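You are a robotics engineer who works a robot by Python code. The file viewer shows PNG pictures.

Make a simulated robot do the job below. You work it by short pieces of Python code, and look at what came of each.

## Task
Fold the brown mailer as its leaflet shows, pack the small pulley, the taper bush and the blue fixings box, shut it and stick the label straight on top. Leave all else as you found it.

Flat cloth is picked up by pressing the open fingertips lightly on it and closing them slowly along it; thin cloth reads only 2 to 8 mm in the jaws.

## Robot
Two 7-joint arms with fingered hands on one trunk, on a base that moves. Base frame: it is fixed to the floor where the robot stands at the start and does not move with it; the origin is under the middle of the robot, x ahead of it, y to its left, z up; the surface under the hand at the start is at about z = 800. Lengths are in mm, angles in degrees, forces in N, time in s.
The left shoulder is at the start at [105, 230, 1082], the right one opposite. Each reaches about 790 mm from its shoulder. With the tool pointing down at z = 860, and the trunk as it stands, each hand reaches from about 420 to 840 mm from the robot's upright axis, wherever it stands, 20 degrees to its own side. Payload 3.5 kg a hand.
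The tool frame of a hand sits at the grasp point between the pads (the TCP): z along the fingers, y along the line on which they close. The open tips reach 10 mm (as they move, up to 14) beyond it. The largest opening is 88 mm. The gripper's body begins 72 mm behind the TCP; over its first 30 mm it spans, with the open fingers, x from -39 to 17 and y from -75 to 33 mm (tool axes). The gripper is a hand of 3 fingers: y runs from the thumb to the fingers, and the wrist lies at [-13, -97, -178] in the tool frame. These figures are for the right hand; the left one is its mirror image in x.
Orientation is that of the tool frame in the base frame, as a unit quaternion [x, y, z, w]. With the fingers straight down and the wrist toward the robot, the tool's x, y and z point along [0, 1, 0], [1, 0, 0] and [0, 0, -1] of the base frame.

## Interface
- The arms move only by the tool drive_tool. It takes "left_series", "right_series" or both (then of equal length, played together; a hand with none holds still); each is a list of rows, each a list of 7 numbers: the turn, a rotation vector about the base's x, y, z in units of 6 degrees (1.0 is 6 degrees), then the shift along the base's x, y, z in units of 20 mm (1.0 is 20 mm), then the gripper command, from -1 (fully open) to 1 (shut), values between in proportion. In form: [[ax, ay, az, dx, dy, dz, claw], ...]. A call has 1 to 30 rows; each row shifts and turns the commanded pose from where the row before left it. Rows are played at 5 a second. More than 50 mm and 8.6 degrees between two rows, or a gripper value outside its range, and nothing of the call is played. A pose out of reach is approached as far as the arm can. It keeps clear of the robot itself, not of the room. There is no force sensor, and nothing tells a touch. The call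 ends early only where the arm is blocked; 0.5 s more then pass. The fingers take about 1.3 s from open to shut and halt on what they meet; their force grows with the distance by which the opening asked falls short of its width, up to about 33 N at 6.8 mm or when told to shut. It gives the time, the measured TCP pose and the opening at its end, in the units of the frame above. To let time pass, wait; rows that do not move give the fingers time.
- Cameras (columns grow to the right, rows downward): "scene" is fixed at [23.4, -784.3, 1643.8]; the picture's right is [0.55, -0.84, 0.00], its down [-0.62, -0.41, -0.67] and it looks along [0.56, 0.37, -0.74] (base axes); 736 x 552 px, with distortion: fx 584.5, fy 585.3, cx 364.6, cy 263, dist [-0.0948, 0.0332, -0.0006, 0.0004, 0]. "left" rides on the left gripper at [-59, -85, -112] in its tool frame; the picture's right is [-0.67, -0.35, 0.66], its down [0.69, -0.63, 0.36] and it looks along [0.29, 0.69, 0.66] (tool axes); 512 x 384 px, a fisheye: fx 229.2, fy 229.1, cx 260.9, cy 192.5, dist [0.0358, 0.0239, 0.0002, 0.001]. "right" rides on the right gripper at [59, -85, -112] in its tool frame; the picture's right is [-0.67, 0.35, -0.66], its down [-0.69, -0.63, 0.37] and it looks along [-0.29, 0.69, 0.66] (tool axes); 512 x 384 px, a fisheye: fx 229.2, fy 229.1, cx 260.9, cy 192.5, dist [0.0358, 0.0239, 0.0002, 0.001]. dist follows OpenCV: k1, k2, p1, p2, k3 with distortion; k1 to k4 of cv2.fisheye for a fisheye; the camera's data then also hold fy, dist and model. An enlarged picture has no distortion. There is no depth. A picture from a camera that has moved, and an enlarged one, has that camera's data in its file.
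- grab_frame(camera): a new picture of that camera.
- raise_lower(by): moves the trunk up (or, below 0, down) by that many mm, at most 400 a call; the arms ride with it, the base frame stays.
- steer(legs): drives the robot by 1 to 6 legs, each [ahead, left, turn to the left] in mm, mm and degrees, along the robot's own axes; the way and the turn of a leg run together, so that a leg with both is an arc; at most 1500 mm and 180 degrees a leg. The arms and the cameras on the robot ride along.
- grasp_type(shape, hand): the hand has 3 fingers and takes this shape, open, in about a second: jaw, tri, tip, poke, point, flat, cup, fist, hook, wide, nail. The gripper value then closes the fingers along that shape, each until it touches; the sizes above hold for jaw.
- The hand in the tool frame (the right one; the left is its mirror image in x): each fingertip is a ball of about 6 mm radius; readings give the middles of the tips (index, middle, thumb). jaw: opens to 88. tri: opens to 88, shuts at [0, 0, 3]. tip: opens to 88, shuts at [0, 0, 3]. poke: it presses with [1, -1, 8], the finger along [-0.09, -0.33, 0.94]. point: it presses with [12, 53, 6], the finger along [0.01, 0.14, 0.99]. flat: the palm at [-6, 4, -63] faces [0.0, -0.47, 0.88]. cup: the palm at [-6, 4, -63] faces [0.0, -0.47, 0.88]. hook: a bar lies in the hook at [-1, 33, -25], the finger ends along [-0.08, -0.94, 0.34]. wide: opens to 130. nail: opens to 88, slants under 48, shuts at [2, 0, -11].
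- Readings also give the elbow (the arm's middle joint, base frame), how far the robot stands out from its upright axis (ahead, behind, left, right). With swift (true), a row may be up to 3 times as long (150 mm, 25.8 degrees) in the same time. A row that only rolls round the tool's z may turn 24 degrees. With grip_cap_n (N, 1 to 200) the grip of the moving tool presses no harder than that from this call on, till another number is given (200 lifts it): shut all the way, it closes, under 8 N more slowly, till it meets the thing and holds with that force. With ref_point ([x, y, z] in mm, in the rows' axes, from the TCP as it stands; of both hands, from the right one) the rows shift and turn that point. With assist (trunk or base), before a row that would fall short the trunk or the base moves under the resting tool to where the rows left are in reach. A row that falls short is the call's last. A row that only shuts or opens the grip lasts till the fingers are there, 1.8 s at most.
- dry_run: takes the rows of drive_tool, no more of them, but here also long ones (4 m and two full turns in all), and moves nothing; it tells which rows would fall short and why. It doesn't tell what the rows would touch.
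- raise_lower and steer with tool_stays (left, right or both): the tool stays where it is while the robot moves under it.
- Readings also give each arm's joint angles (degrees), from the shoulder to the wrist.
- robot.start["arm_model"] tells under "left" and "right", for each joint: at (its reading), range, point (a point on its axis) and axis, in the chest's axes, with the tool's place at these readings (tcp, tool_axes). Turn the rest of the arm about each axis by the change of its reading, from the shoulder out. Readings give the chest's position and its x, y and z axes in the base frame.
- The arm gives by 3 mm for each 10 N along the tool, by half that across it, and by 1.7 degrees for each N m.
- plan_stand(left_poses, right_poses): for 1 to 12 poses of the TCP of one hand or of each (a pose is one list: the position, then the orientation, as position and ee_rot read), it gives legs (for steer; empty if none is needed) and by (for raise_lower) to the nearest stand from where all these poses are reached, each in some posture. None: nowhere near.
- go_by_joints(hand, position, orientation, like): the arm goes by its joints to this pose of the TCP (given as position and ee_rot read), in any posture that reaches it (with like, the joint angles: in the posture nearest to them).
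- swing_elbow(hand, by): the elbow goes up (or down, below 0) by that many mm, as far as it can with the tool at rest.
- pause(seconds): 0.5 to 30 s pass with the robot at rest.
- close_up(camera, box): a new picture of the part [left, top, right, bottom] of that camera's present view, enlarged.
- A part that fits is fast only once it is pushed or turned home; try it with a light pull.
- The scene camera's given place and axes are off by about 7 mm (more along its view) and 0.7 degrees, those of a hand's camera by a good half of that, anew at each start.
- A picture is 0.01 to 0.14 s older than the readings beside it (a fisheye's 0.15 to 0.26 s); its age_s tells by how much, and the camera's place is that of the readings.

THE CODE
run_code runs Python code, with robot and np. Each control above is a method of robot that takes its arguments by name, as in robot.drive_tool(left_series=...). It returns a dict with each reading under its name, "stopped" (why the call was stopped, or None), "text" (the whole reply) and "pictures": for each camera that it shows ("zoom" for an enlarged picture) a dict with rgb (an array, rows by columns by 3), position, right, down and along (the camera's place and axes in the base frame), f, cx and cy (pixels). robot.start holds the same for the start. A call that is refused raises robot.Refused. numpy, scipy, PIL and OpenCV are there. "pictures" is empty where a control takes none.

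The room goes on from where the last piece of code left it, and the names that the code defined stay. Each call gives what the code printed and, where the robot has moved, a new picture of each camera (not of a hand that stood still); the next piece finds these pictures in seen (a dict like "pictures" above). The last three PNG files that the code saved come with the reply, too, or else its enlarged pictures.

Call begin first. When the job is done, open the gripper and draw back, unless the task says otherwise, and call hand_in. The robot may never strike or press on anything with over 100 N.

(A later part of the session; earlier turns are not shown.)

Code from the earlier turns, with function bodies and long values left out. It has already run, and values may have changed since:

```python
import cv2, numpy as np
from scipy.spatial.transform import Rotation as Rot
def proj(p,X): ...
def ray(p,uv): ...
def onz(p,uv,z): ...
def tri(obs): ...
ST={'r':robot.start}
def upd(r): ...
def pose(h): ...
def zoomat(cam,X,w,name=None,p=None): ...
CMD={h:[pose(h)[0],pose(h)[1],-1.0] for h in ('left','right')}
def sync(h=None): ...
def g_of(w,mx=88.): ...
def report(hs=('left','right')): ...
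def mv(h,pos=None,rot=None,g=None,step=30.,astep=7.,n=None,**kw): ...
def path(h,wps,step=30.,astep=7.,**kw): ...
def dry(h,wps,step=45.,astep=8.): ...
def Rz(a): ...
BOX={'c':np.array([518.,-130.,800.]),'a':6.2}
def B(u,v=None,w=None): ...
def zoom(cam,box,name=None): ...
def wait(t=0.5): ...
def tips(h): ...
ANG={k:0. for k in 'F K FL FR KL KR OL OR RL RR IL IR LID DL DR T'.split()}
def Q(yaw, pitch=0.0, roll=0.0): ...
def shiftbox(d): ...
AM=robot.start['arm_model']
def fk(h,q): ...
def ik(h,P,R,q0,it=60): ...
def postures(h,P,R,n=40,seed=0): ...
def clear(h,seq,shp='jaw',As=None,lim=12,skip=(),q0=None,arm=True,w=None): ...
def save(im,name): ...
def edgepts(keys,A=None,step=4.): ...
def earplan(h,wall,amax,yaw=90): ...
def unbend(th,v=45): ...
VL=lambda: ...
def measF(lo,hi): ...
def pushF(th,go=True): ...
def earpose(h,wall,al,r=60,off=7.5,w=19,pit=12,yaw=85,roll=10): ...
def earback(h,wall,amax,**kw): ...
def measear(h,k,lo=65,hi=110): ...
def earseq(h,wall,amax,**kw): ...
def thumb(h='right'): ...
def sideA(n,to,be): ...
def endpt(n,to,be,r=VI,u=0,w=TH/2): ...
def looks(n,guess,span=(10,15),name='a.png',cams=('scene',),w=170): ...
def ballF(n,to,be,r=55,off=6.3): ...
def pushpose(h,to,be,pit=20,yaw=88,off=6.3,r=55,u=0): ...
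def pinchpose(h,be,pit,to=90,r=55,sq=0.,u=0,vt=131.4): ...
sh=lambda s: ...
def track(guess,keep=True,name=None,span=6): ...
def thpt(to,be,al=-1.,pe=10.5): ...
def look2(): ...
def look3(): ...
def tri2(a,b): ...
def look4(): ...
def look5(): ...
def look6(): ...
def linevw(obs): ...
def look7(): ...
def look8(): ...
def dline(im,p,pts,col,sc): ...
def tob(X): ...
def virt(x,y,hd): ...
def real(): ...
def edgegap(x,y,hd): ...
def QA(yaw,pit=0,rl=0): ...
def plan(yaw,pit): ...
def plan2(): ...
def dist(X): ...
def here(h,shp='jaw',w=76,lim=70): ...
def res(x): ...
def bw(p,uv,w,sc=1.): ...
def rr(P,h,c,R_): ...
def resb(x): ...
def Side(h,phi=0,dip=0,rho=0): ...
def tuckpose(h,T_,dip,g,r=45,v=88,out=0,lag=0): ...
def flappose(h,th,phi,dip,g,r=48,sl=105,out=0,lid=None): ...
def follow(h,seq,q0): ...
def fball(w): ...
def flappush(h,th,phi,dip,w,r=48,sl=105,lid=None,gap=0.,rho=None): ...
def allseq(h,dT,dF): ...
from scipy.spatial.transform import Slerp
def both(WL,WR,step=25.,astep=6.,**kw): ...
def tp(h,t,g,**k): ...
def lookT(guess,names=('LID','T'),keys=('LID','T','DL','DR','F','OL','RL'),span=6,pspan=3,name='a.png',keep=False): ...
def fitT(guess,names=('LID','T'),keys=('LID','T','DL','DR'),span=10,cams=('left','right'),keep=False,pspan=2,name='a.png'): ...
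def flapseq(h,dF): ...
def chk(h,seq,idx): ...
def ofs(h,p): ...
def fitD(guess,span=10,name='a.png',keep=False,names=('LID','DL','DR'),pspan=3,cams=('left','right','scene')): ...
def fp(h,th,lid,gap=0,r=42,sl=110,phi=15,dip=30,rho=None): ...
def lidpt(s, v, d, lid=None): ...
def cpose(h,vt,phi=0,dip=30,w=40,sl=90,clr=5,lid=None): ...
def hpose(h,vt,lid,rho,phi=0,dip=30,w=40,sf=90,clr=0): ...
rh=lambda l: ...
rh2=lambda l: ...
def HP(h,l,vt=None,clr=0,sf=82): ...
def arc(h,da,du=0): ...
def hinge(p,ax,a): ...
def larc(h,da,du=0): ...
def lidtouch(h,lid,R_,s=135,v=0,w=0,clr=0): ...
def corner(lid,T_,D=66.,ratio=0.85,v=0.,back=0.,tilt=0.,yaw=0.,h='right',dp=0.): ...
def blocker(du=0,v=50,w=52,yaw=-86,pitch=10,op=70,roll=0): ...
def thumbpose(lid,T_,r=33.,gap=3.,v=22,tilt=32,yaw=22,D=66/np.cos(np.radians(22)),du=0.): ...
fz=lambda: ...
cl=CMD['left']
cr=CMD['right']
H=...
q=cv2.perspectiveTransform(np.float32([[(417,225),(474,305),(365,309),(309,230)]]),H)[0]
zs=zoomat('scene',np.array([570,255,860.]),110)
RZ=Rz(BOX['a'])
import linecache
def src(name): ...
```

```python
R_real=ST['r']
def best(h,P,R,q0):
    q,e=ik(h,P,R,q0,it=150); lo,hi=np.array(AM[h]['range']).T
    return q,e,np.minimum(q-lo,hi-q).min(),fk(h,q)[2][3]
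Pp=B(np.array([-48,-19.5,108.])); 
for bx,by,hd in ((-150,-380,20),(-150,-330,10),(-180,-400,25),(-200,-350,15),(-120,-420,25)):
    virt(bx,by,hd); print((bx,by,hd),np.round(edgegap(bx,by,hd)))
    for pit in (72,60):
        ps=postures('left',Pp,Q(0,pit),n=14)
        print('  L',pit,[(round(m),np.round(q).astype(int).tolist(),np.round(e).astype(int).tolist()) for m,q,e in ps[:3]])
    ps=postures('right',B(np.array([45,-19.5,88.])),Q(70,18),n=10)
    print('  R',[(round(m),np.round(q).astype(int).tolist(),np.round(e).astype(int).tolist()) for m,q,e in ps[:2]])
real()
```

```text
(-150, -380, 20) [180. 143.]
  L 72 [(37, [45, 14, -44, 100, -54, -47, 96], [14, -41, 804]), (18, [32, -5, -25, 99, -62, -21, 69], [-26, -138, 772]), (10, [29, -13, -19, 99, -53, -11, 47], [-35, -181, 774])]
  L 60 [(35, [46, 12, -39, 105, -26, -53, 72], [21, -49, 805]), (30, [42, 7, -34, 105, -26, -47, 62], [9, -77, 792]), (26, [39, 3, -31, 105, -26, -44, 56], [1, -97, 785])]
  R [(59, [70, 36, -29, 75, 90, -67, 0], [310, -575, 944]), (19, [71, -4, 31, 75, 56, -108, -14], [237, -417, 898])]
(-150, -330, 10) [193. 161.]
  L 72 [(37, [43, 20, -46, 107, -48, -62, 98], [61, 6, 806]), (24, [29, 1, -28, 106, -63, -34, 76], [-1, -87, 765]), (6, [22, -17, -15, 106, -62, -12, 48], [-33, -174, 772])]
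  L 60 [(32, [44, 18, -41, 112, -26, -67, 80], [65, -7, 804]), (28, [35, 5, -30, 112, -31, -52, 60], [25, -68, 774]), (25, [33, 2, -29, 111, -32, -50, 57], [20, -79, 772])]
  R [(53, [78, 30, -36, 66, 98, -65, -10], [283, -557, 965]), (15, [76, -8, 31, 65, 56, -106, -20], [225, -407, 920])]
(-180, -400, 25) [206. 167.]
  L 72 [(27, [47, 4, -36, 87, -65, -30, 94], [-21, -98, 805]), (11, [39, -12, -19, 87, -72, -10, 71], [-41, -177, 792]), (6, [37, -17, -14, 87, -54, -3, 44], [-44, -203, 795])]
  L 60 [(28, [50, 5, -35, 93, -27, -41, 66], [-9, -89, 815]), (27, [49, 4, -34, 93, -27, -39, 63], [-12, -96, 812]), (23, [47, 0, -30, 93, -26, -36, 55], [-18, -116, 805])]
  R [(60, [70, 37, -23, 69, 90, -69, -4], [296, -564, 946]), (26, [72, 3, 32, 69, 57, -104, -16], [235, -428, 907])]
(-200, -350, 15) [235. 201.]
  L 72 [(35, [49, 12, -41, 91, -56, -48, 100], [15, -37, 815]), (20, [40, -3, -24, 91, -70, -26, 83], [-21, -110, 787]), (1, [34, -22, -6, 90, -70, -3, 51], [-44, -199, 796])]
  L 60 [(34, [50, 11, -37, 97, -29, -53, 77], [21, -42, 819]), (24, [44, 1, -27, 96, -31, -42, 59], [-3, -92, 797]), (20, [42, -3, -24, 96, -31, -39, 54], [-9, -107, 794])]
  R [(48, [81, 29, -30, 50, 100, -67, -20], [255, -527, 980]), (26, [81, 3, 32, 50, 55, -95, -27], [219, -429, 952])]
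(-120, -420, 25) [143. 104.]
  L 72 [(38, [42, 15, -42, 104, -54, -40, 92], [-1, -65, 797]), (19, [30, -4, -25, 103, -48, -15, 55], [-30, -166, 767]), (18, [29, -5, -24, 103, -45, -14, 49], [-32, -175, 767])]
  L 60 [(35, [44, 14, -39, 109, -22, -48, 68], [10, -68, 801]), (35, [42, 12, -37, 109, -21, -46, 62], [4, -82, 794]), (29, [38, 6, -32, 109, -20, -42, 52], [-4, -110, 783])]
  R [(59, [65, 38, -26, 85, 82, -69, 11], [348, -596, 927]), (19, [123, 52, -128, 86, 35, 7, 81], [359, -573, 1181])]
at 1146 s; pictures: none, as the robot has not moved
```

```python
def goto(x,y,hd):
    x0,y0,h0=ST['r']['robot x, y, heading']; d=Rz(-h0).apply([x-x0,y-y0,0]); legs=[]
    legs=[[float(d[0]),float(d[1]),0.]]
    if abs(hd-h0)>0.7: legs.append([0,0,float(hd-h0)])
    r=robot.steer(legs=legs); upd(r); sync(); print(r['stopped'],r['robot x, y, heading']); return r
print(ST['r']['stands out'], edgegap(-90,200,3))
goto(-95,200,3); report()
```

```text
[649.0, 247.0, 527.0, 595.0] (np.float64(274.277629552183), np.float64(246.80005455937908))
None [-91.8, 196.3, 1.9]
left pos [ 503.9  399.9 1029.7] err [0. 0. 0.] rot err [0. 0. 0.] w 76.4 j [ 72  64 -23 100 110 -83  23] elb [ 217  655 1028]
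right pos [ 419.5  -25.6 1025.8] err [0. 0. 0.] rot err [0. 0. 0.] w 59.1 j [ 43  86  -3 119 121 -64  14] elb [ 124 -321 1053]
at 1149 s; pictures: scene, right, left
```

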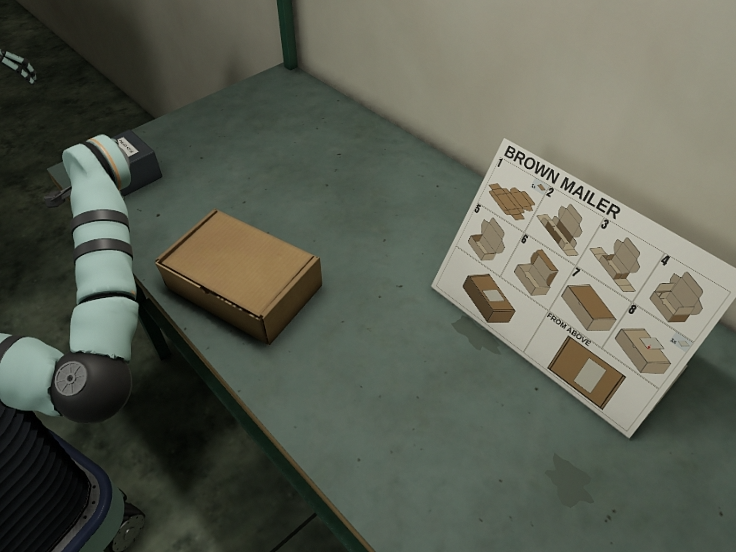

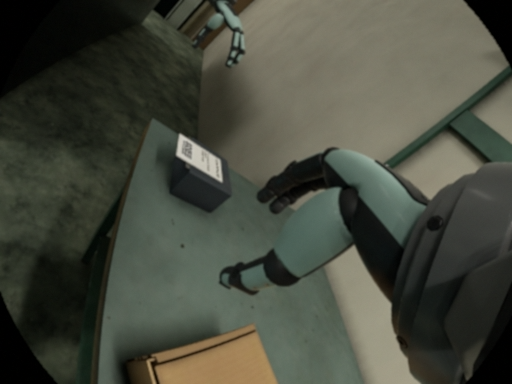

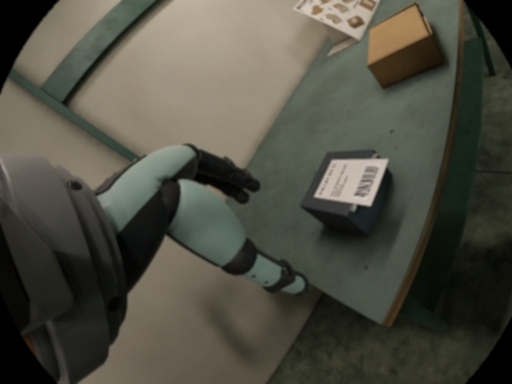

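```python
tR=(np.array([530,100,935.]),QA(70,22),-1.)
tL=(np.array([540,330,975.]),QA(-14,12),-1.)
chk('right',[tuple(CMD['right']),tR],[1]); chk('left',[tuple(CMD['left']),tL],[1])
both([tL],[tR],step=20)
LC=np.array([(524,306,870),(504,231,870),(615,203,870),(634,277,870)],float)
pl=zoomat('left',LC.mean(0),190,'z1.png'); pr=zoomat('right',LC.mean(0),130,'z2.png')
print(np.round(proj(pl,LC)).tolist(), np.round(proj(pr,LC)).tolist())
```

```text
right 0.1 25 [[66, 50, -28, 87, 117, -72, -13]] [[262, -199, 965]] min elbow z 965
left 0.2 42 [[82, 51, -42, 102, 77, -92, 72]] [[264, 596, 1025]] min elbow z 1025
left pos [537.1 331.8 975.3] err [-2.9  1.8  0.3] rot err [-0.1 -0.2 -0.1] w 83.1 j [ 81  52 -41 103  78 -93  73] elb [ 262  600 1026]
right pos [530.7 103.6 936.3] err [0.7 3.6 1.3] rot err [-0.1  0.1 -0.2] w 82.0 j [ 67  50 -27  88 116 -72 -12] elb [ 262 -197  967]
[[210.0, 389.0], [380.0, 267.0], [195.0, 156.0], [98.0, 246.0]] [[176.0, 118.0], [111.0, 198.0], [372.0, 415.0], [380.0, 305.0]]
at 1153 s; pictures: scene, right, left, z1.png, z2.png
```

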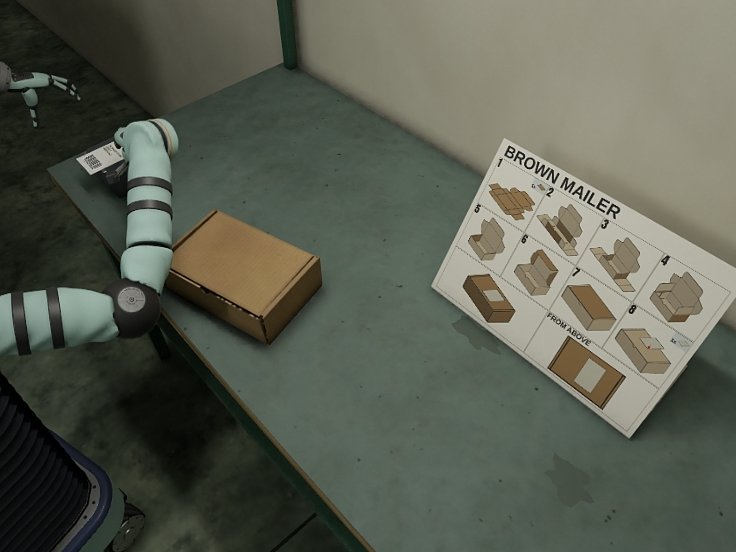

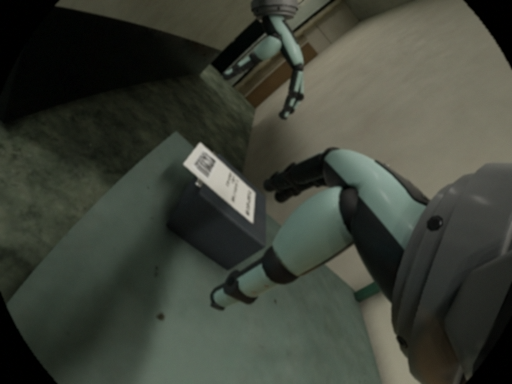

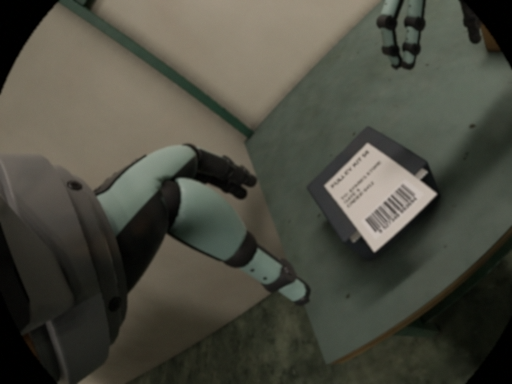

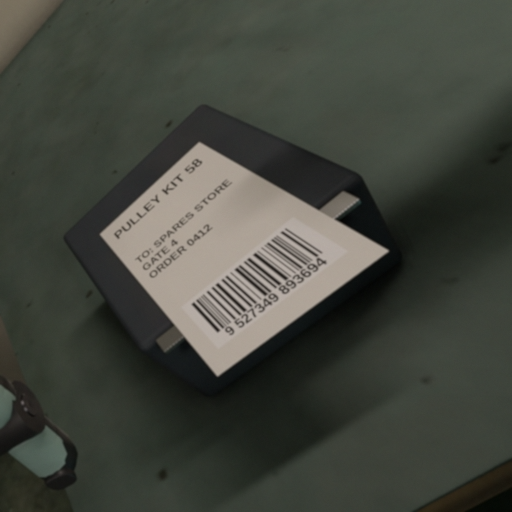

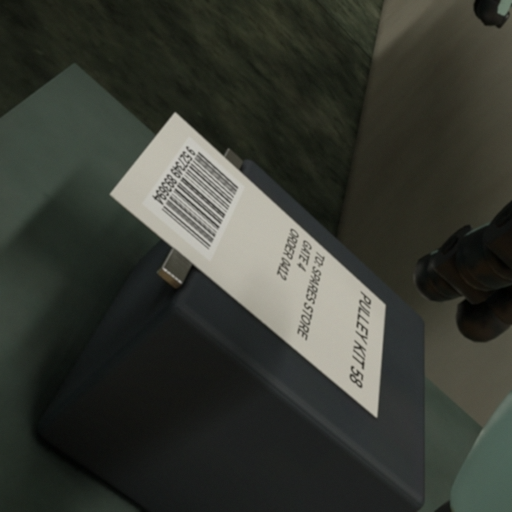

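```python
def quad(p,guess,band=6):
    # refine four corners (pixels, in order) by fitting the bright sheet's edges
    im=cv2.GaussianBlur(p['rgb'].astype(np.float32)[:,:,2]*0.7+p['rgb'].astype(np.float32)[:,:,1]*0.3,(0,0),0.8); G=np.array(guess,float); c=G.mean(0); Ls=[]
    for i in range(4):
        a,b=G[i],G[(i+1)%4]; d=(b-a)/np.linalg.norm(b-a); n=np.array([-d[1],d[0]]); n*=np.sign(n@((a+b)/2-c)); pts=[]
        for t in np.linspace(.06,.94,40):
            q=a+(b-a)*t; ss=np.arange(-band,band+.01,.25); xy=q+ss[:,None]*n
            v=cv2.remap(im,xy[:,0].astype(np.float32)[None],xy[:,1].astype(np.float32)[None],cv2.INTER_LINEAR)[0]; g=-(v[4:]-v[:-4]); k=g.argmax()
            if g[k]>6: pts.append(q+ss[k+2]*n)
        pts=np.array(pts,np.float32)
        if len(pts)<6: Ls.append((a,d)); continue
        l=cv2.fitLine(pts,cv2.DIST_HUBER,0.5,0.01,0.01).ravel(); Ls.append((l[2:],l[:2]))
    out=[]
    for i in range(4):
        (p1,d1),(p2,d2)=Ls[i-1],Ls[i]; t=np.linalg.solve(np.c_[d1,-d2],p2-p1); out.append(p1+t[0]*d1)
    return np.array(out)
ql=quad(pl,[(218,376),(389,251),(199,142),(100,234)]); qr=quad(pr,[(175,112),(111,193),(377,417),(385,304)])
print(np.round(ql,1).tolist(),np.round(qr,1).tolist())
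T4=[tri([(pl,a),(pr,b)]) for a,b in zip(ql,qr)]
for X,e in T4: print(np.round(X,1),e)
def desc(X):
    X=np.array(X); ax=(X[2]+X[3]-X[0]-X[1])/2; wv=(X[0]+X[3]-X[1]-X[2])/2
    print('centre',np.round(X.mean(0),1),'near mid',np.round((X[0]+X[1])/2,1),'len',round(np.linalg.norm(ax),1),'wid',round(np.linalg.norm(wv),1),'yaw',round(np.degrees(np.arctan2(ax[1],ax[0])),2),round(np.degrees(np.arctan2(-wv[0],wv[1])),2),'slope',round(np.degrees(np.arcsin(ax[2]/np.linalg.norm(ax))),1),'roll',round(np.degrees(np.arcsin(wv[2]/np.linalg.norm(wv))),1))
desc([t[0] for t in T4])
for z in (868,870,872): desc([np.ravel(onz(pl,a,z)) for a in ql])
for z in (868,870,872): desc([np.ravel(onz(pr,a,z)) for a in qr])
for uv in [(156,344),(166,352),(360,201),(348,191)]: print(np.round(onz(pl,uv,869)))
```

```text
[[217.0, 376.5], [389.5, 250.39999389648438], [198.60000610351562, 141.3000030517578], [98.9000015258789, 233.6999969482422]] [[174.5, 111.0999984741211], [109.0999984741211, 193.8000030517578], [376.8999938964844, 418.1000061035156], [385.29998779296875, 304.29998779296875]]
[521.  300.  875.1] [1. 1.]
[501.9 225.5 874.7] [1. 1.]
[612.9 197.  875. ] [1.1 1.1]
[632.  271.1 875.4] [1.1 1.1]
centre [566.9 248.4 875. ] near mid [511.4 262.8 874.9] len 114.6 wid 76.7 yaw -14.5 -14.42 slope 0.2 roll 0.3
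centre [574.  246.2 868. ] near mid [516.1 261.2 868. ] len 119.7 wid 79.7 yaw -14.59 -14.65 slope 0.0 roll 0.0
centre [572.4 246.7 870. ] near mid [515.  261.7 870. ] len 118.6 wid 78.9 yaw -14.59 -14.65 slope 0.0 roll 0.0
centre [570.8 247.3 872. ] near mid [514.  262.1 872. ] len 117.4 wid 78.1 yaw -14.59 -14.65 slope 0.0 roll 0.0
centre [572.4 260.  868. ] near mid [514.3 275.1 868. ] len 120.1 wid 81.1 yaw -14.51 -14.59 slope 0.0 roll 0.0
centre [570.4 256.4 870. ] near mid [513.1 271.3 870. ] len 118.4 wid 79.9 yaw -14.51 -14.59 slope 0.0 roll 0.0
centre [568.5 252.8 872. ] near mid [512.  267.5 872. ] len 116.8 wid 78.8 yaw -14.51 -14.59 slope 0.0 roll 0.0
[[558. 304. 869.]]
[[551. 305. 869.]]
[[526. 206. 869.]]
[[532. 203. 869.]]
at 1153 s; pictures: none, as the robot has not moved
```

```python
LN=np.array([511.4,262.8,874.6]); LY=-14.5; LD=Rz(LY).apply([1,0,0.]); PIT=77
RP=QA(LY,PIT); print(np.round(RP.as_matrix(),2))
def pick(d,op,dz=0,R_=None):
    R_=RP if R_ is None else R_
    return (LN+LD*d+[0,0,dz]-R_.apply([0,0,3.]),R_,g_of(op) if op>0 else 1.)
h='left'
wp=[(np.array([470,300,985.]),QA(LY,30),g_of(36)),(np.array([440,285,950.]),QA(LY,55),g_of(36)),pick(-60,36,25),pick(-40,36)]
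def dens(h,wps,step=20,astep=5):
    cur=tuple(CMD[h]); out=[cur]
    for t in wps:
        n=max(1,int(np.ceil(max(np.linalg.norm(t[0]-cur[0])/step,np.degrees((t[1]*cur[1].inv()).magnitude())/astep)))); sl=Slerp([0,1],Rot.concatenate([cur[1],t[1]]))
        out+=[(cur[0]+(t[0]-cur[0])*k,sl(k),cur[2]+(t[2]-cur[2])*k) for k in np.arange(1,n+1)/n]; cur=t
    return out
sq=dens(h,wp+[pick(12,36)]); print(len(sq)); chk(h,sq,[0,5,10,14,len(sq)-4,len(sq)-1]); clear(h,sq,lim=40)
print(dry(h,wp+[pick(12,36)]))
print([(round(m),np.round(q).astype(int).tolist(),np.round(e).astype(int).tolist()) for m,q,e in postures(h,*pick(12,36)[:2],n=20)[:6]])
```

```text
[[ 0.25  0.22  0.94]
 [ 0.97 -0.06 -0.24]
 [ 0.    0.97 -0.22]]
20
left 0.4 8 [[82, 51, -42, 102, 77, -92, 72], [69, 53, -42, 131, 46, -93, 92], [52, 49, -53, 134, -9, -79, 101], [45, 44, -61, 119, -50, -72, 122], [46, 41, -62, 111, -54, -71, 127], [52, 37, -61, 101, -54, -67, 131]] [[265, 595, 1023], [235, 620, 975], [187, 623, 898], [162, 608, 859], [168, 596, 853], [196, 571, 860]] min elbow z 853
left 20 rows; ik err 0.4 q [ 52  37 -61 101 -54 -67 131] | thumbtip/label 13.1@19, thumb/label 16.7@19, thumbtip/dispfront 18.0@19, indextip/label 19.2@18, middletip/label 19.3@19, indextip/disptop 23.6@19, middletip/disptop 23.7@19, indextip/dispfront 24.0@19, middletip/dispfront 24.2@19, thumbtip/disptop 26.4@19, index/label 28.7@19, middle/label 32.0@19, thumb/dispfront 35.8@19, index/disptop 36.5@19, index/dispfront 36.9@19, middle/disptop 39.0@19, middle/dispfront 39.4@19
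every row is in reach
left fingertips at the last pose, as now bent (base frame): [[531.0, 253.0, 922.0], [536.0, 266.0, 922.0], [509.0, 264.0, 825.0]]
[(44, [42, 29, -47, 100, -67, -51, 122], [157, 547, 816]), (33, [29, 10, -24, 99, 73, 22, -76], [94, 468, 765]), (33, [29, 10, -24, 99, 73, 21, -76], [93, 466, 765]), (31, [28, 8, -22, 99, -100, -19, 116], [89, 459, 763]), (27, [26, 4, -19, 99, 61, 14, -65], [80, 440, 760]), (25, [26, 2, -17, 99, 55, 12, -60], [76, 431, 759])]
at 1155 s; pictures: scene
```

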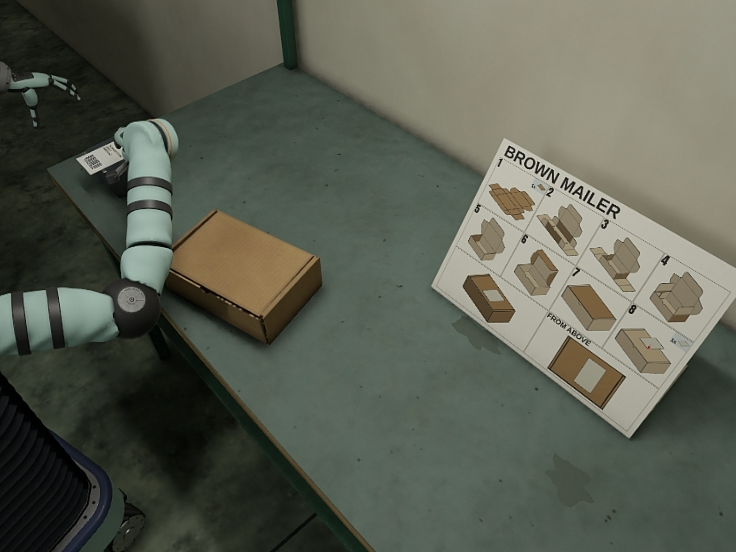

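```python
path('left',wp,step=20,astep=6,grip_cap_n=12)
print(np.round(tips('left'),1).tolist())
pr=zoomat('right',LN-LD*20,140,'z2.png'); pl=zoomat('left',LN,260,'z1.png')
im=pr['rgb'].copy()
for t in tips('left'): cv2.circle(im,tuple(np.round(proj(pr,t)[0]).astype(int).tolist()),3,(255,0,255),-1)
save(im,'z2.png')
```

```text
left pos [469.5 274.3 876.6] err [-0.3  0.8  1.3] rot err [-0.1  0.2  0.3] w 35.5 j [ 45  42 -61 113 -54 -70 127] elb [164 595 853]
[[477.2, 267.0, 899.0], [480.0, 281.1, 899.9], [466.6, 274.3, 850.8]]
at 1162 s; pictures: scene, left, z1.png, z2.png
```

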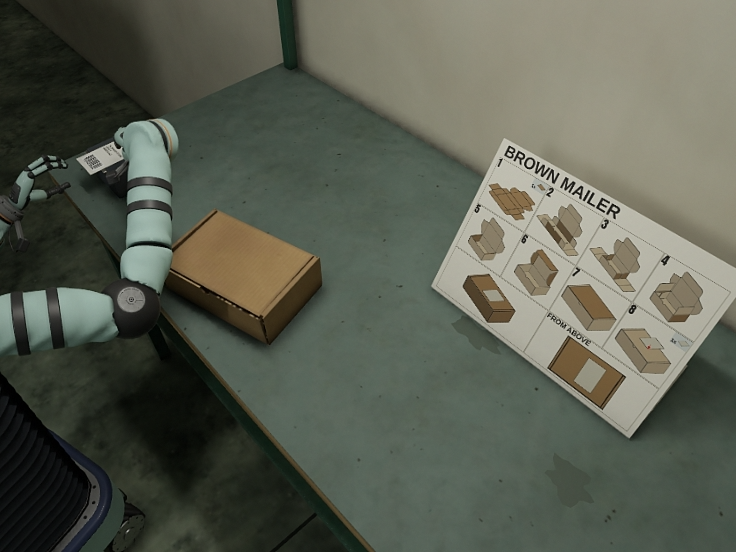

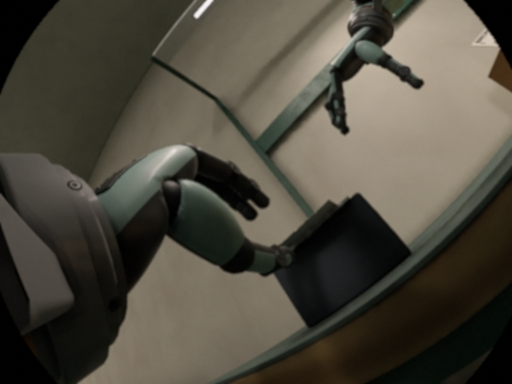

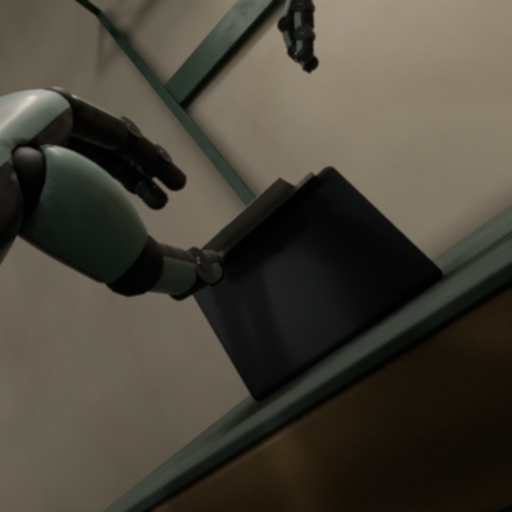

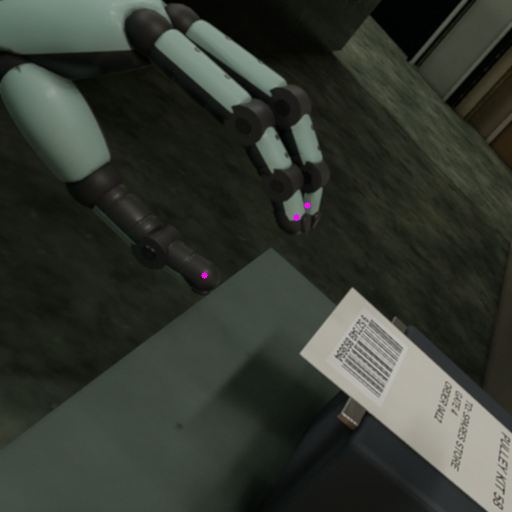

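```python
print(tri([(pl,(280,177)),(pr,(300.5,353))]), proj(pl,[501.9,225.5,874.7]))
path('left',[pick(0,36),pick(13,36)],step=8)
print(np.round(tips('left'),1).tolist())
pr=zoomat('right',LN,90,'z2.png'); pl=zoomat('left',LN,200,'z1.png')
im=pr['rgb'].copy()
for t in tips('left'): cv2.circle(im,tuple(np.round(proj(pr,t)[0]).astype(int).tolist()),3,(255,0,255),-1)
save(im,'z2.png')
```

```text
(array([500.78, 224.17, 875.87]), array([0.5, 0.5])) [[280.52 181.24]]
left pos [518.7 262.1 876. ] err [-2.5  1.8  0.7] rot err [-0.2  0.3  0. ] w 35.5 j [ 51  38 -60 102 -54 -67 130] elb [192 572 862]
[[526.4, 254.7, 898.4], [529.3, 268.9, 899.3], [515.7, 262.1, 850.2]]
at 1167 s; pictures: scene, left, z1.png, z2.png
```

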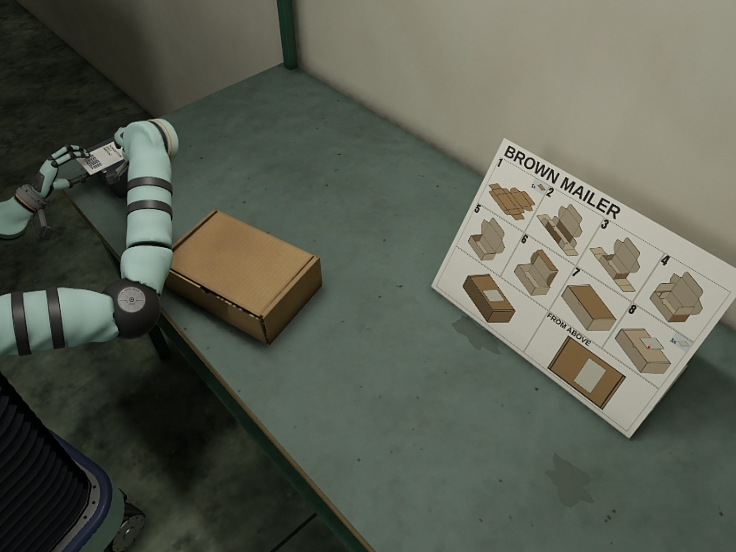

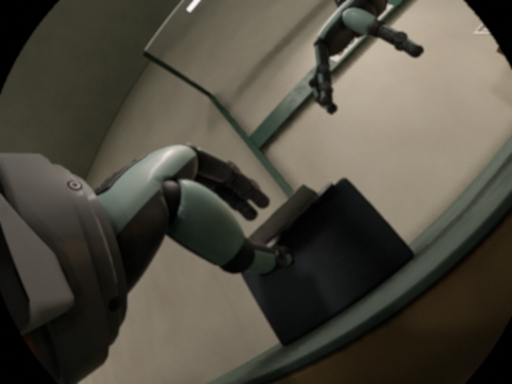

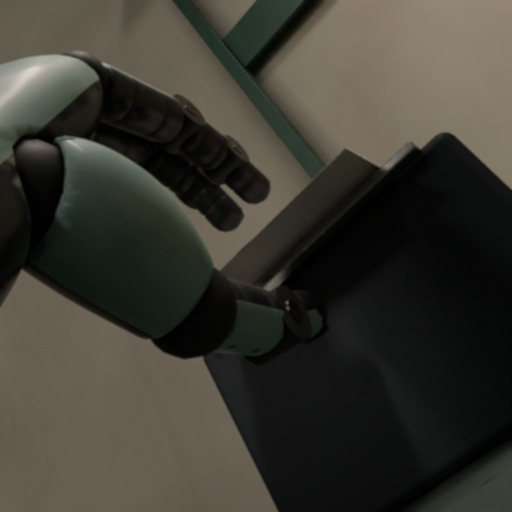

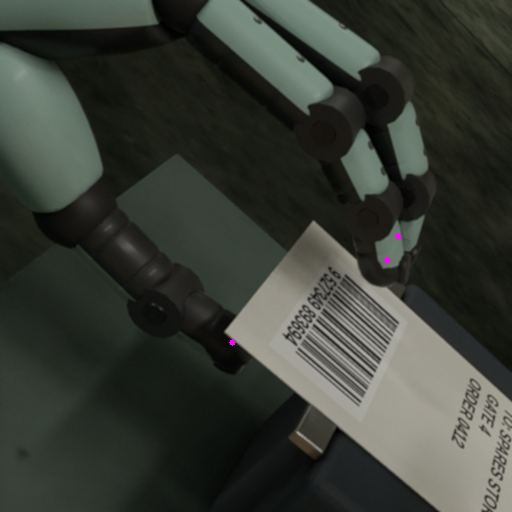

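```python
path('left',[pick(15,36)],step=8)
P_,R_,_=pick(15,36)
path('left',[(P_,R_,g_of(12))],step=8)
path('left',[(P_,R_,1.)],step=8,grip_cap_n=12); wait(0.8); report(['left'])
print(np.round(tips('left'),1).tolist())
pr=zoomat('right',LN+LD*40,130,'z2.png'); pl=zoomat('left',LN,200,'z1.png')
```

```text
left pos [519.6 261.8 874.7] err [-3.5  2.  -0.6] rot err [-0.2  0.2  0.1] w 35.5 j [ 51  38 -60 102 -54 -66 130] elb [192 573 857]
left pos [519.5 261.8 874.9] err [-3.6  2.  -0.4] rot err [-0.2  0.2  0.1] w 13.6 j [ 51  38 -60 102 -54 -67 130] elb [195 571 862]
left pos [520.2 262.1 875.8] err [-2.9  2.3  0.5] rot err [-0.2  0.2  0.1] w 0.0 j [ 51  38 -60 102 -54 -66 130] elb [195 571 862]
left pos [520.2 259.5 875.5] err [-2.9 -0.3  0.2] rot err [-0.1  0.1  0.2] w 0.0 j [ 51  37 -60 101 -54 -66 130] elb [193 572 861]
[[524.1, 255.7, 879.0], [526.3, 266.7, 880.2], [521.4, 258.6, 871.3]]
at 1174 s; pictures: scene, left, z2.png, z1.png
```

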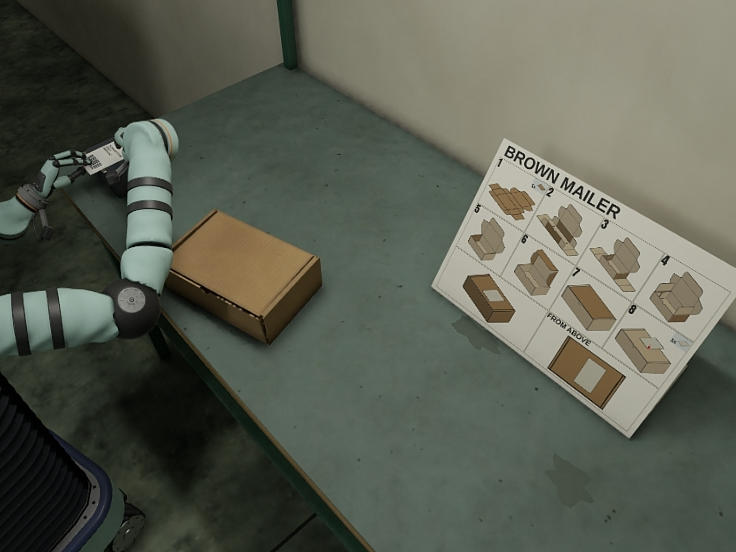

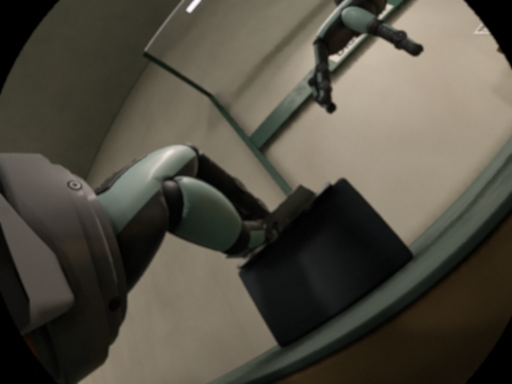

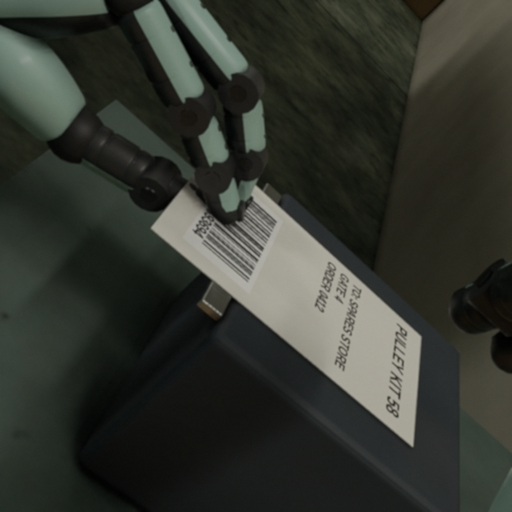

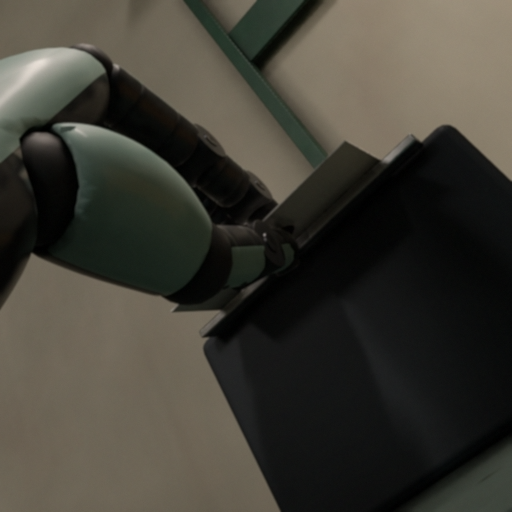

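```python
path('left',[pick(-5,0,1.5)],step=3)
print(np.round(tips('left'),1).tolist())
pr=zoomat('right',LN+LD*40,130,'z2.png'); pl=zoomat('left',LN,200,'z1.png')
```

```text
left pos [502.4 265.6 876.8] err [-1.3  0.8  0. ] rot err [-0.1  0.3  0.2] w 0.0 j [ 49  39 -60 106 -54 -68 128] elb [183 580 854]
[[503.7, 261.6, 877.3], [507.8, 273.3, 879.3], [502.5, 266.5, 875.5]]
at 1179 s; pictures: scene, left, z2.png, z1.png
```

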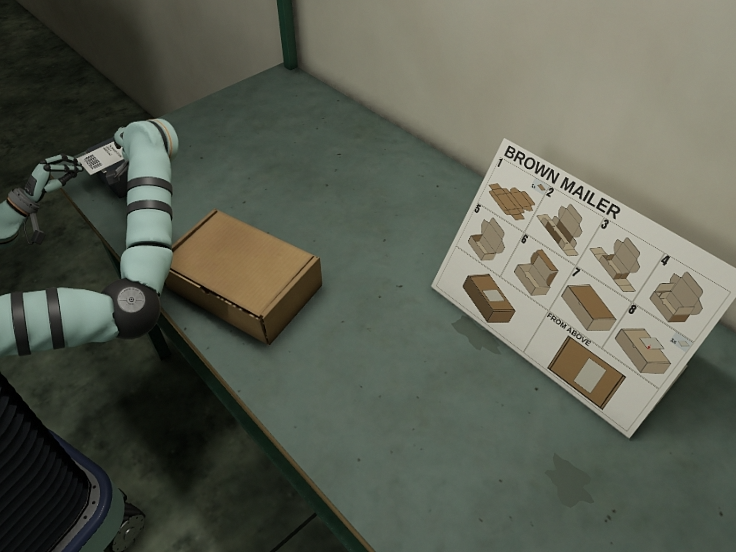

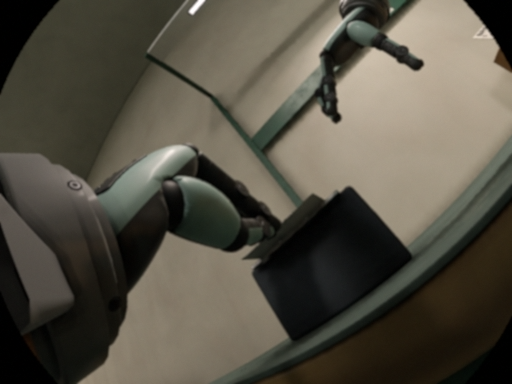

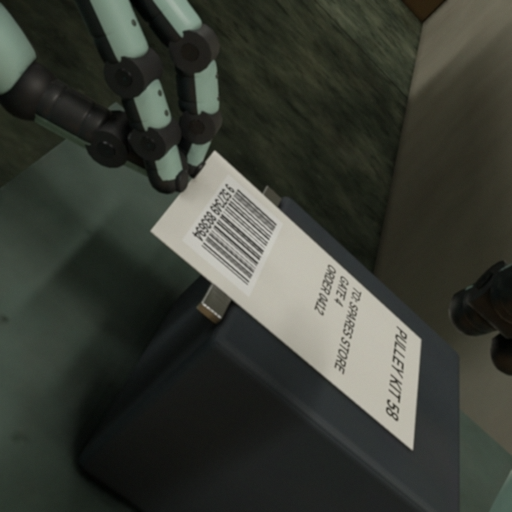

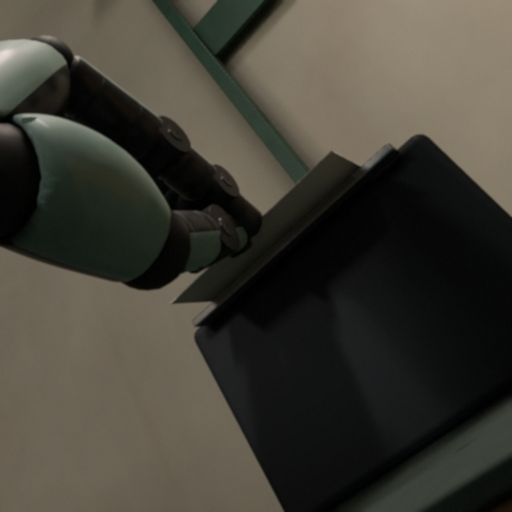

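```python
path('left',[pick(-15,0,0)],step=8)
P_,R_,_=pick(-15,0,0); path('left',[(P_,R_,g_of(32))],step=8,grip_cap_n=200)
path('left',[pick(20,32)],step=8)
P_,R_,_=pick(20,32)
path('left',[(P_,R_,g_of(10))],step=8)
path('left',[(P_,R_,1.)],step=8); wait(0.5); report(['left'])
print(np.round(tips('left'),1).tolist())
z0=zoomat('right',LN+LD*40,130)
path('left',[pick(20,0,8)],step=3)
print(np.round(tips('left'),1).tolist())
z1=zoomat('right',LN+LD*40,130); pl=zoomat('left',LN,200,'z1.png')
save(np.hstack([z0['rgb'],z1['rgb']]),'z2.png')
```

```text
left pos [491.6 267.5 874.4] err [-2.4  0.2 -0.9] rot err [-0.2  0.2  0.1] w 0.0 j [ 48  40 -61 108 -54 -69 128] elb [174 584 857]
left pos [491.6 267.3 874.6] err [-2.4  0.  -0.7] rot err [-0.2  0.2  0.1] w 31.1 j [ 48  40 -61 108 -54 -69 128] elb [174 584 857]
left pos [527.8 259.  874.4] err [-0.1  0.5 -0.9] rot err [-0.2  0.2  0.1] w 31.2 j [ 52  37 -60 100 -55 -66 130] elb [197 569 863]
left pos [527.6 259.1 874.6] err [-0.3  0.6 -0.7] rot err [-0.2  0.2  0.1] w 12.7 j [ 52  37 -60 100 -55 -66 130] elb [197 569 863]
left pos [527.6 259.1 874.8] err [-0.3  0.6 -0.5] rot err [-0.2  0.2  0.1] w 0.1 j [ 52  37 -60 100 -55 -66 130] elb [196 568 862]
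left pos [526.5 258.8 876. ] err [-1.4  0.3  0.7] rot err [-0.2 -0.   0.2] w 0.1 j [ 52  37 -60 100 -55 -66 130] elb [196 566 862]
[[529.1, 253.3, 877.9], [532.5, 265.8, 878.9], [527.7, 258.5, 872.6]]
left pos [526.  259.4 883.5] err [-1.9  0.9  0.2] rot err [-0.1  0.3  0.2] w 0.1 j [ 52  37 -60 101 -53 -66 129] elb [196 569 864]
[[527.8, 253.5, 886.8], [531.0, 266.6, 886.4], [527.2, 259.1, 880.1]]
at 1190 s; pictures: scene, left, z1.png, z2.png
```

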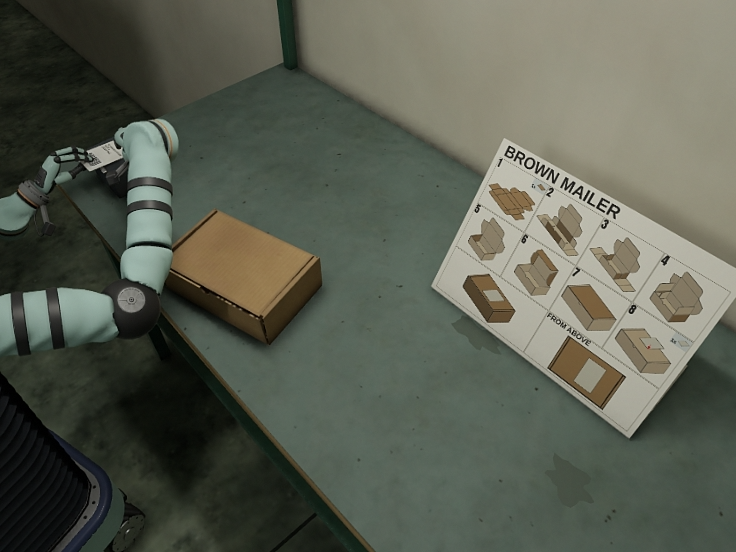

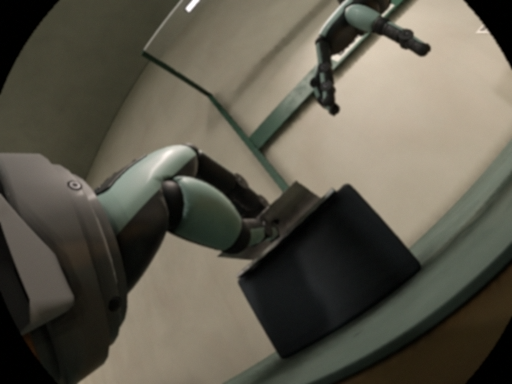

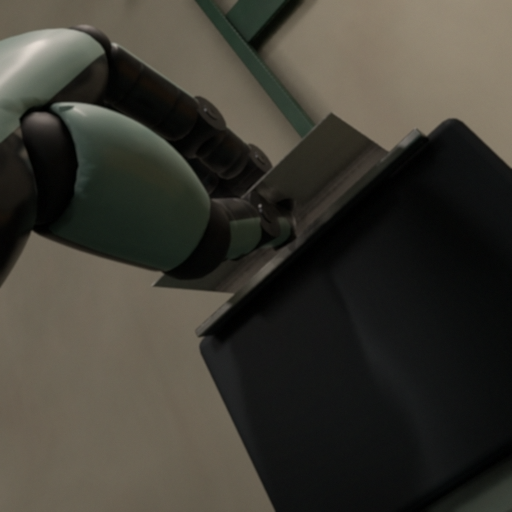

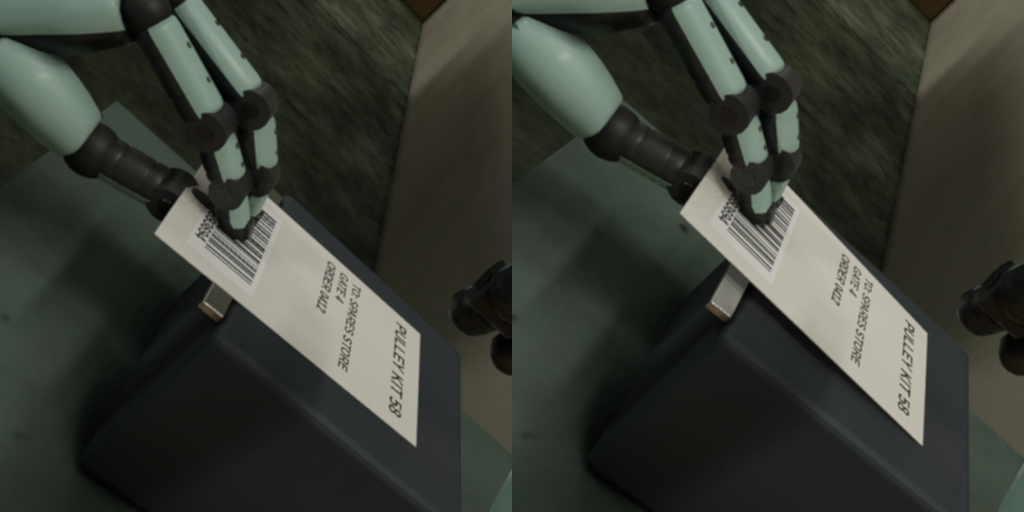

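```python
path('left',[pick(18,0,22)],step=4)
z0=zoomat('right',LN+LD*40+[0,0,15],130)
path('left',[pick(12,0,50)],step=5); wait(0.5)
print(np.round(tips('left'),1).tolist())
pr=zoomat('right',LN+LD*45+[0,0,35],140); pl=zoomat('left',LN+LD*30+[0,0,45],200,'z1.png')
save(np.hstack([z0['rgb'],pr['rgb']]),'z2.png')
```

```text
left pos [523.6 259.7 897.2] err [-2.4  0.7 -0.1] rot err [-0.1  0.3  0.2] w 0.1 j [ 53  38 -60 104 -50 -66 127] elb [198 572 867]
left pos [518.1 261.5 924.7] err [-2.1  1.  -0.6] rot err [-0.1  0.4  0.4] w 0.1 j [ 54  40 -57 109 -45 -66 121] elb [203 580 875]
[[520.9, 255.6, 926.5], [523.2, 267.6, 928.0], [518.3, 262.2, 921.3]]
at 1197 s; pictures: scene, left, z1.png, z2.png
```

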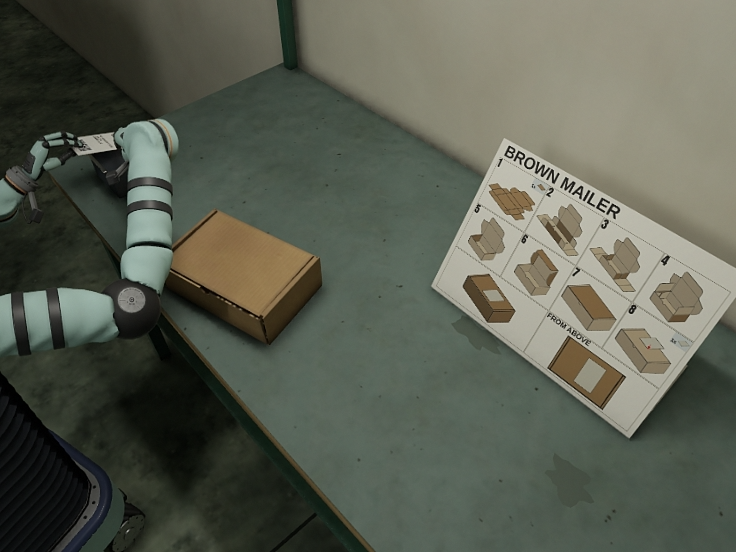

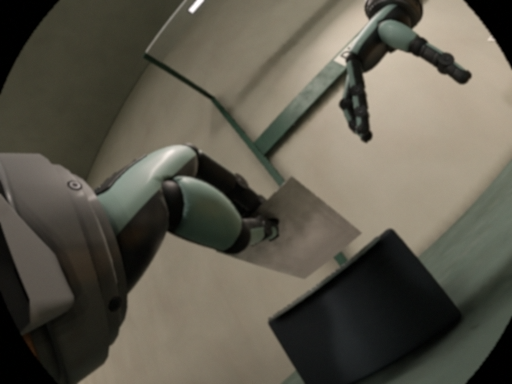

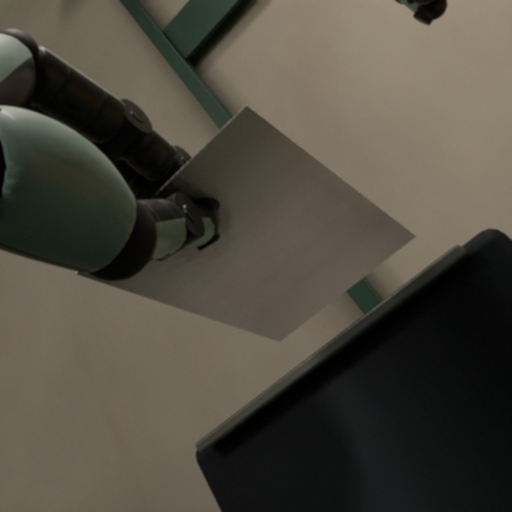

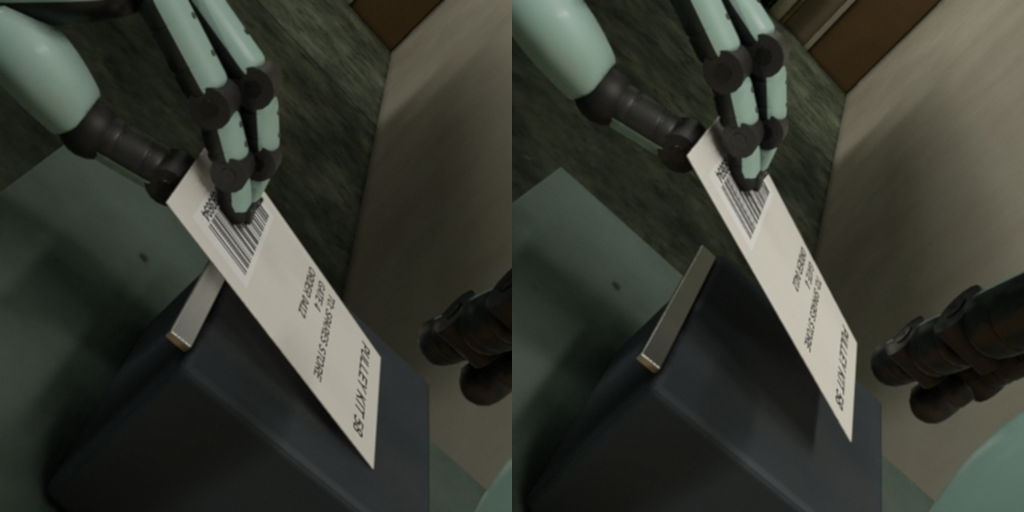

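```python
from scipy.optimize import least_squares
LL,LW=115.0,76.7
LM=np.array([(-LL/2,LW/2,0),(-LL/2,-LW/2,0),(LL/2,-LW/2,0),(LL/2,LW/2,0)])  # near-left, near-right, far-right, far-left
def lfit(obs,c0,R0):
    def f(x):
        X=x[:3]+(Rot.from_rotvec(x[3:])*R0).apply(LM); r=[]
        for p,i,uv in obs:
            v=ray(p,uv)[0]; d=X[i]-np.array(p['position']); r+=list(d-v*(d@v))
        return np.array(r)
    s=least_squares(f,np.r_[c0,0,0,0]); R_=Rot.from_rotvec(s.x[3:])*R0
    return s.x[:3],R_,np.round(np.linalg.norm(s.fun.reshape(-1,3),axis=1),1)
obsL=[(pl,0,(77,272)),(pl,1,(247,106)),(pl,2,(415,236)),(pl,3,(280,341))]
obsR=[(pr,1,(175,155)),(pr,2,(339,441)),(pr,3,(344,342))]
R0=Rz(LY)*Rot.from_euler('y',15,degrees=True)
for o in (obsL,obsL+obsR):
    c,Rl,e=lfit(o,[556,250,910],R0); print(e); desc(c+Rl.apply(LM))
    P_,R_=pose('left')[:2]; print(' in hand',np.round(R_.inv().apply(c-P_),1),np.round((R_.inv()*Rl).as_matrix(),3).tolist())
LH=(R_.inv().apply(c-P_),R_.inv()*Rl); T_LH=ST['r']['time_s']; print(np.round(LH[0]+LH[1].apply(LM),1).tolist())
```

```text
[0.2 0.1 0.1 0.2]
centre [559.3 252.2 914.8] near mid [506.4 265.3 933.3] len 115.0 wid 76.7 yaw -13.93 -14.13 slope -18.7 roll 0.6
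 in hand [ 1.   0.1 43.2] [[0.005, 1.0, -0.011], [-0.097, 0.012, 0.995], [0.995, -0.004, 0.097]]
[0.7 0.9 1.3 0.5 1.1 0.5 1. ]
centre [556.6 251.7 913.2] near mid [503.5 264.6 931.3] len 115.0 wid 76.7 yaw -13.7 -13.99 slope -18.3 roll 0.9
 in hand [-0.1 -1.9 41.1] [[0.009, 1.0, -0.015], [-0.09, 0.016, 0.996], [0.996, -0.008, 0.09]]
[[37.7, 3.9, -16.4], [-38.9, 2.6, -15.8], [-37.9, -7.7, 98.7], [38.8, -6.5, 98.1]]
at 1197 s; pictures: none, as the robot has not moved
```

```python
cl,cr=CMD['left'],CMD['right']
both([(cl[0]+[-50,0,55],cl[1],1.)],[(cr[0]+[-20,-40,60],cr[1],cr[2])],step=15)
goto(-150,-360,17); report()
def labelpred():
    P_,R_=pose('left')[:2]; return P_+R_.apply(LH[0]),R_*LH[1]
c,Rl=labelpred(); X=c+Rl.apply(LM)
pl=zoomat('left',c,200); q=quad(pl,proj(pl,X)); print(np.round(q-proj(pl,X),1).tolist())
im=pl['rgb'].copy()
for t in proj(pl,X): cv2.circle(im,tuple(np.round(t).astype(int).tolist()),3,(255,0,255),-1)
save(im,'z1.png')
```

```text
left pos [467.9 261.5 980.2] err [-2.3  1.  -0.1] rot err [-0.3 -0.2  0.2] w 0.1 j [ 53  43 -54 125 -34 -72 109] elb [196 595 882]
right pos [511.3  61.6 998.7] err [1.3 1.6 3.7] rot err [ 0.   0.  -0.2] w 82.0 j [ 69  59 -24  92 126 -78  -7] elb [ 251 -230  997]
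None [-144.1, -363.2, 17.7]
left pos [ 374.2 -151.   981.3] err [0. 0. 0.] rot err [0. 0. 0.] w 0.1 j [ 53  43 -54 125 -34 -72 109] elb [ 24  98 884]
right pos [ 466.8 -330.7  996.9] err [0. 0. 0.] rot err [0. 0. 0.] w 82.0 j [ 69  59 -24  92 126 -78  -7] elb [ 297 -680 1001]
[[0.0, 0.0], [-0.0, 0.0], [0.0, 0.0], [0.0, 0.0]]
at 1205 s; pictures: scene, right, left, z1.png
```

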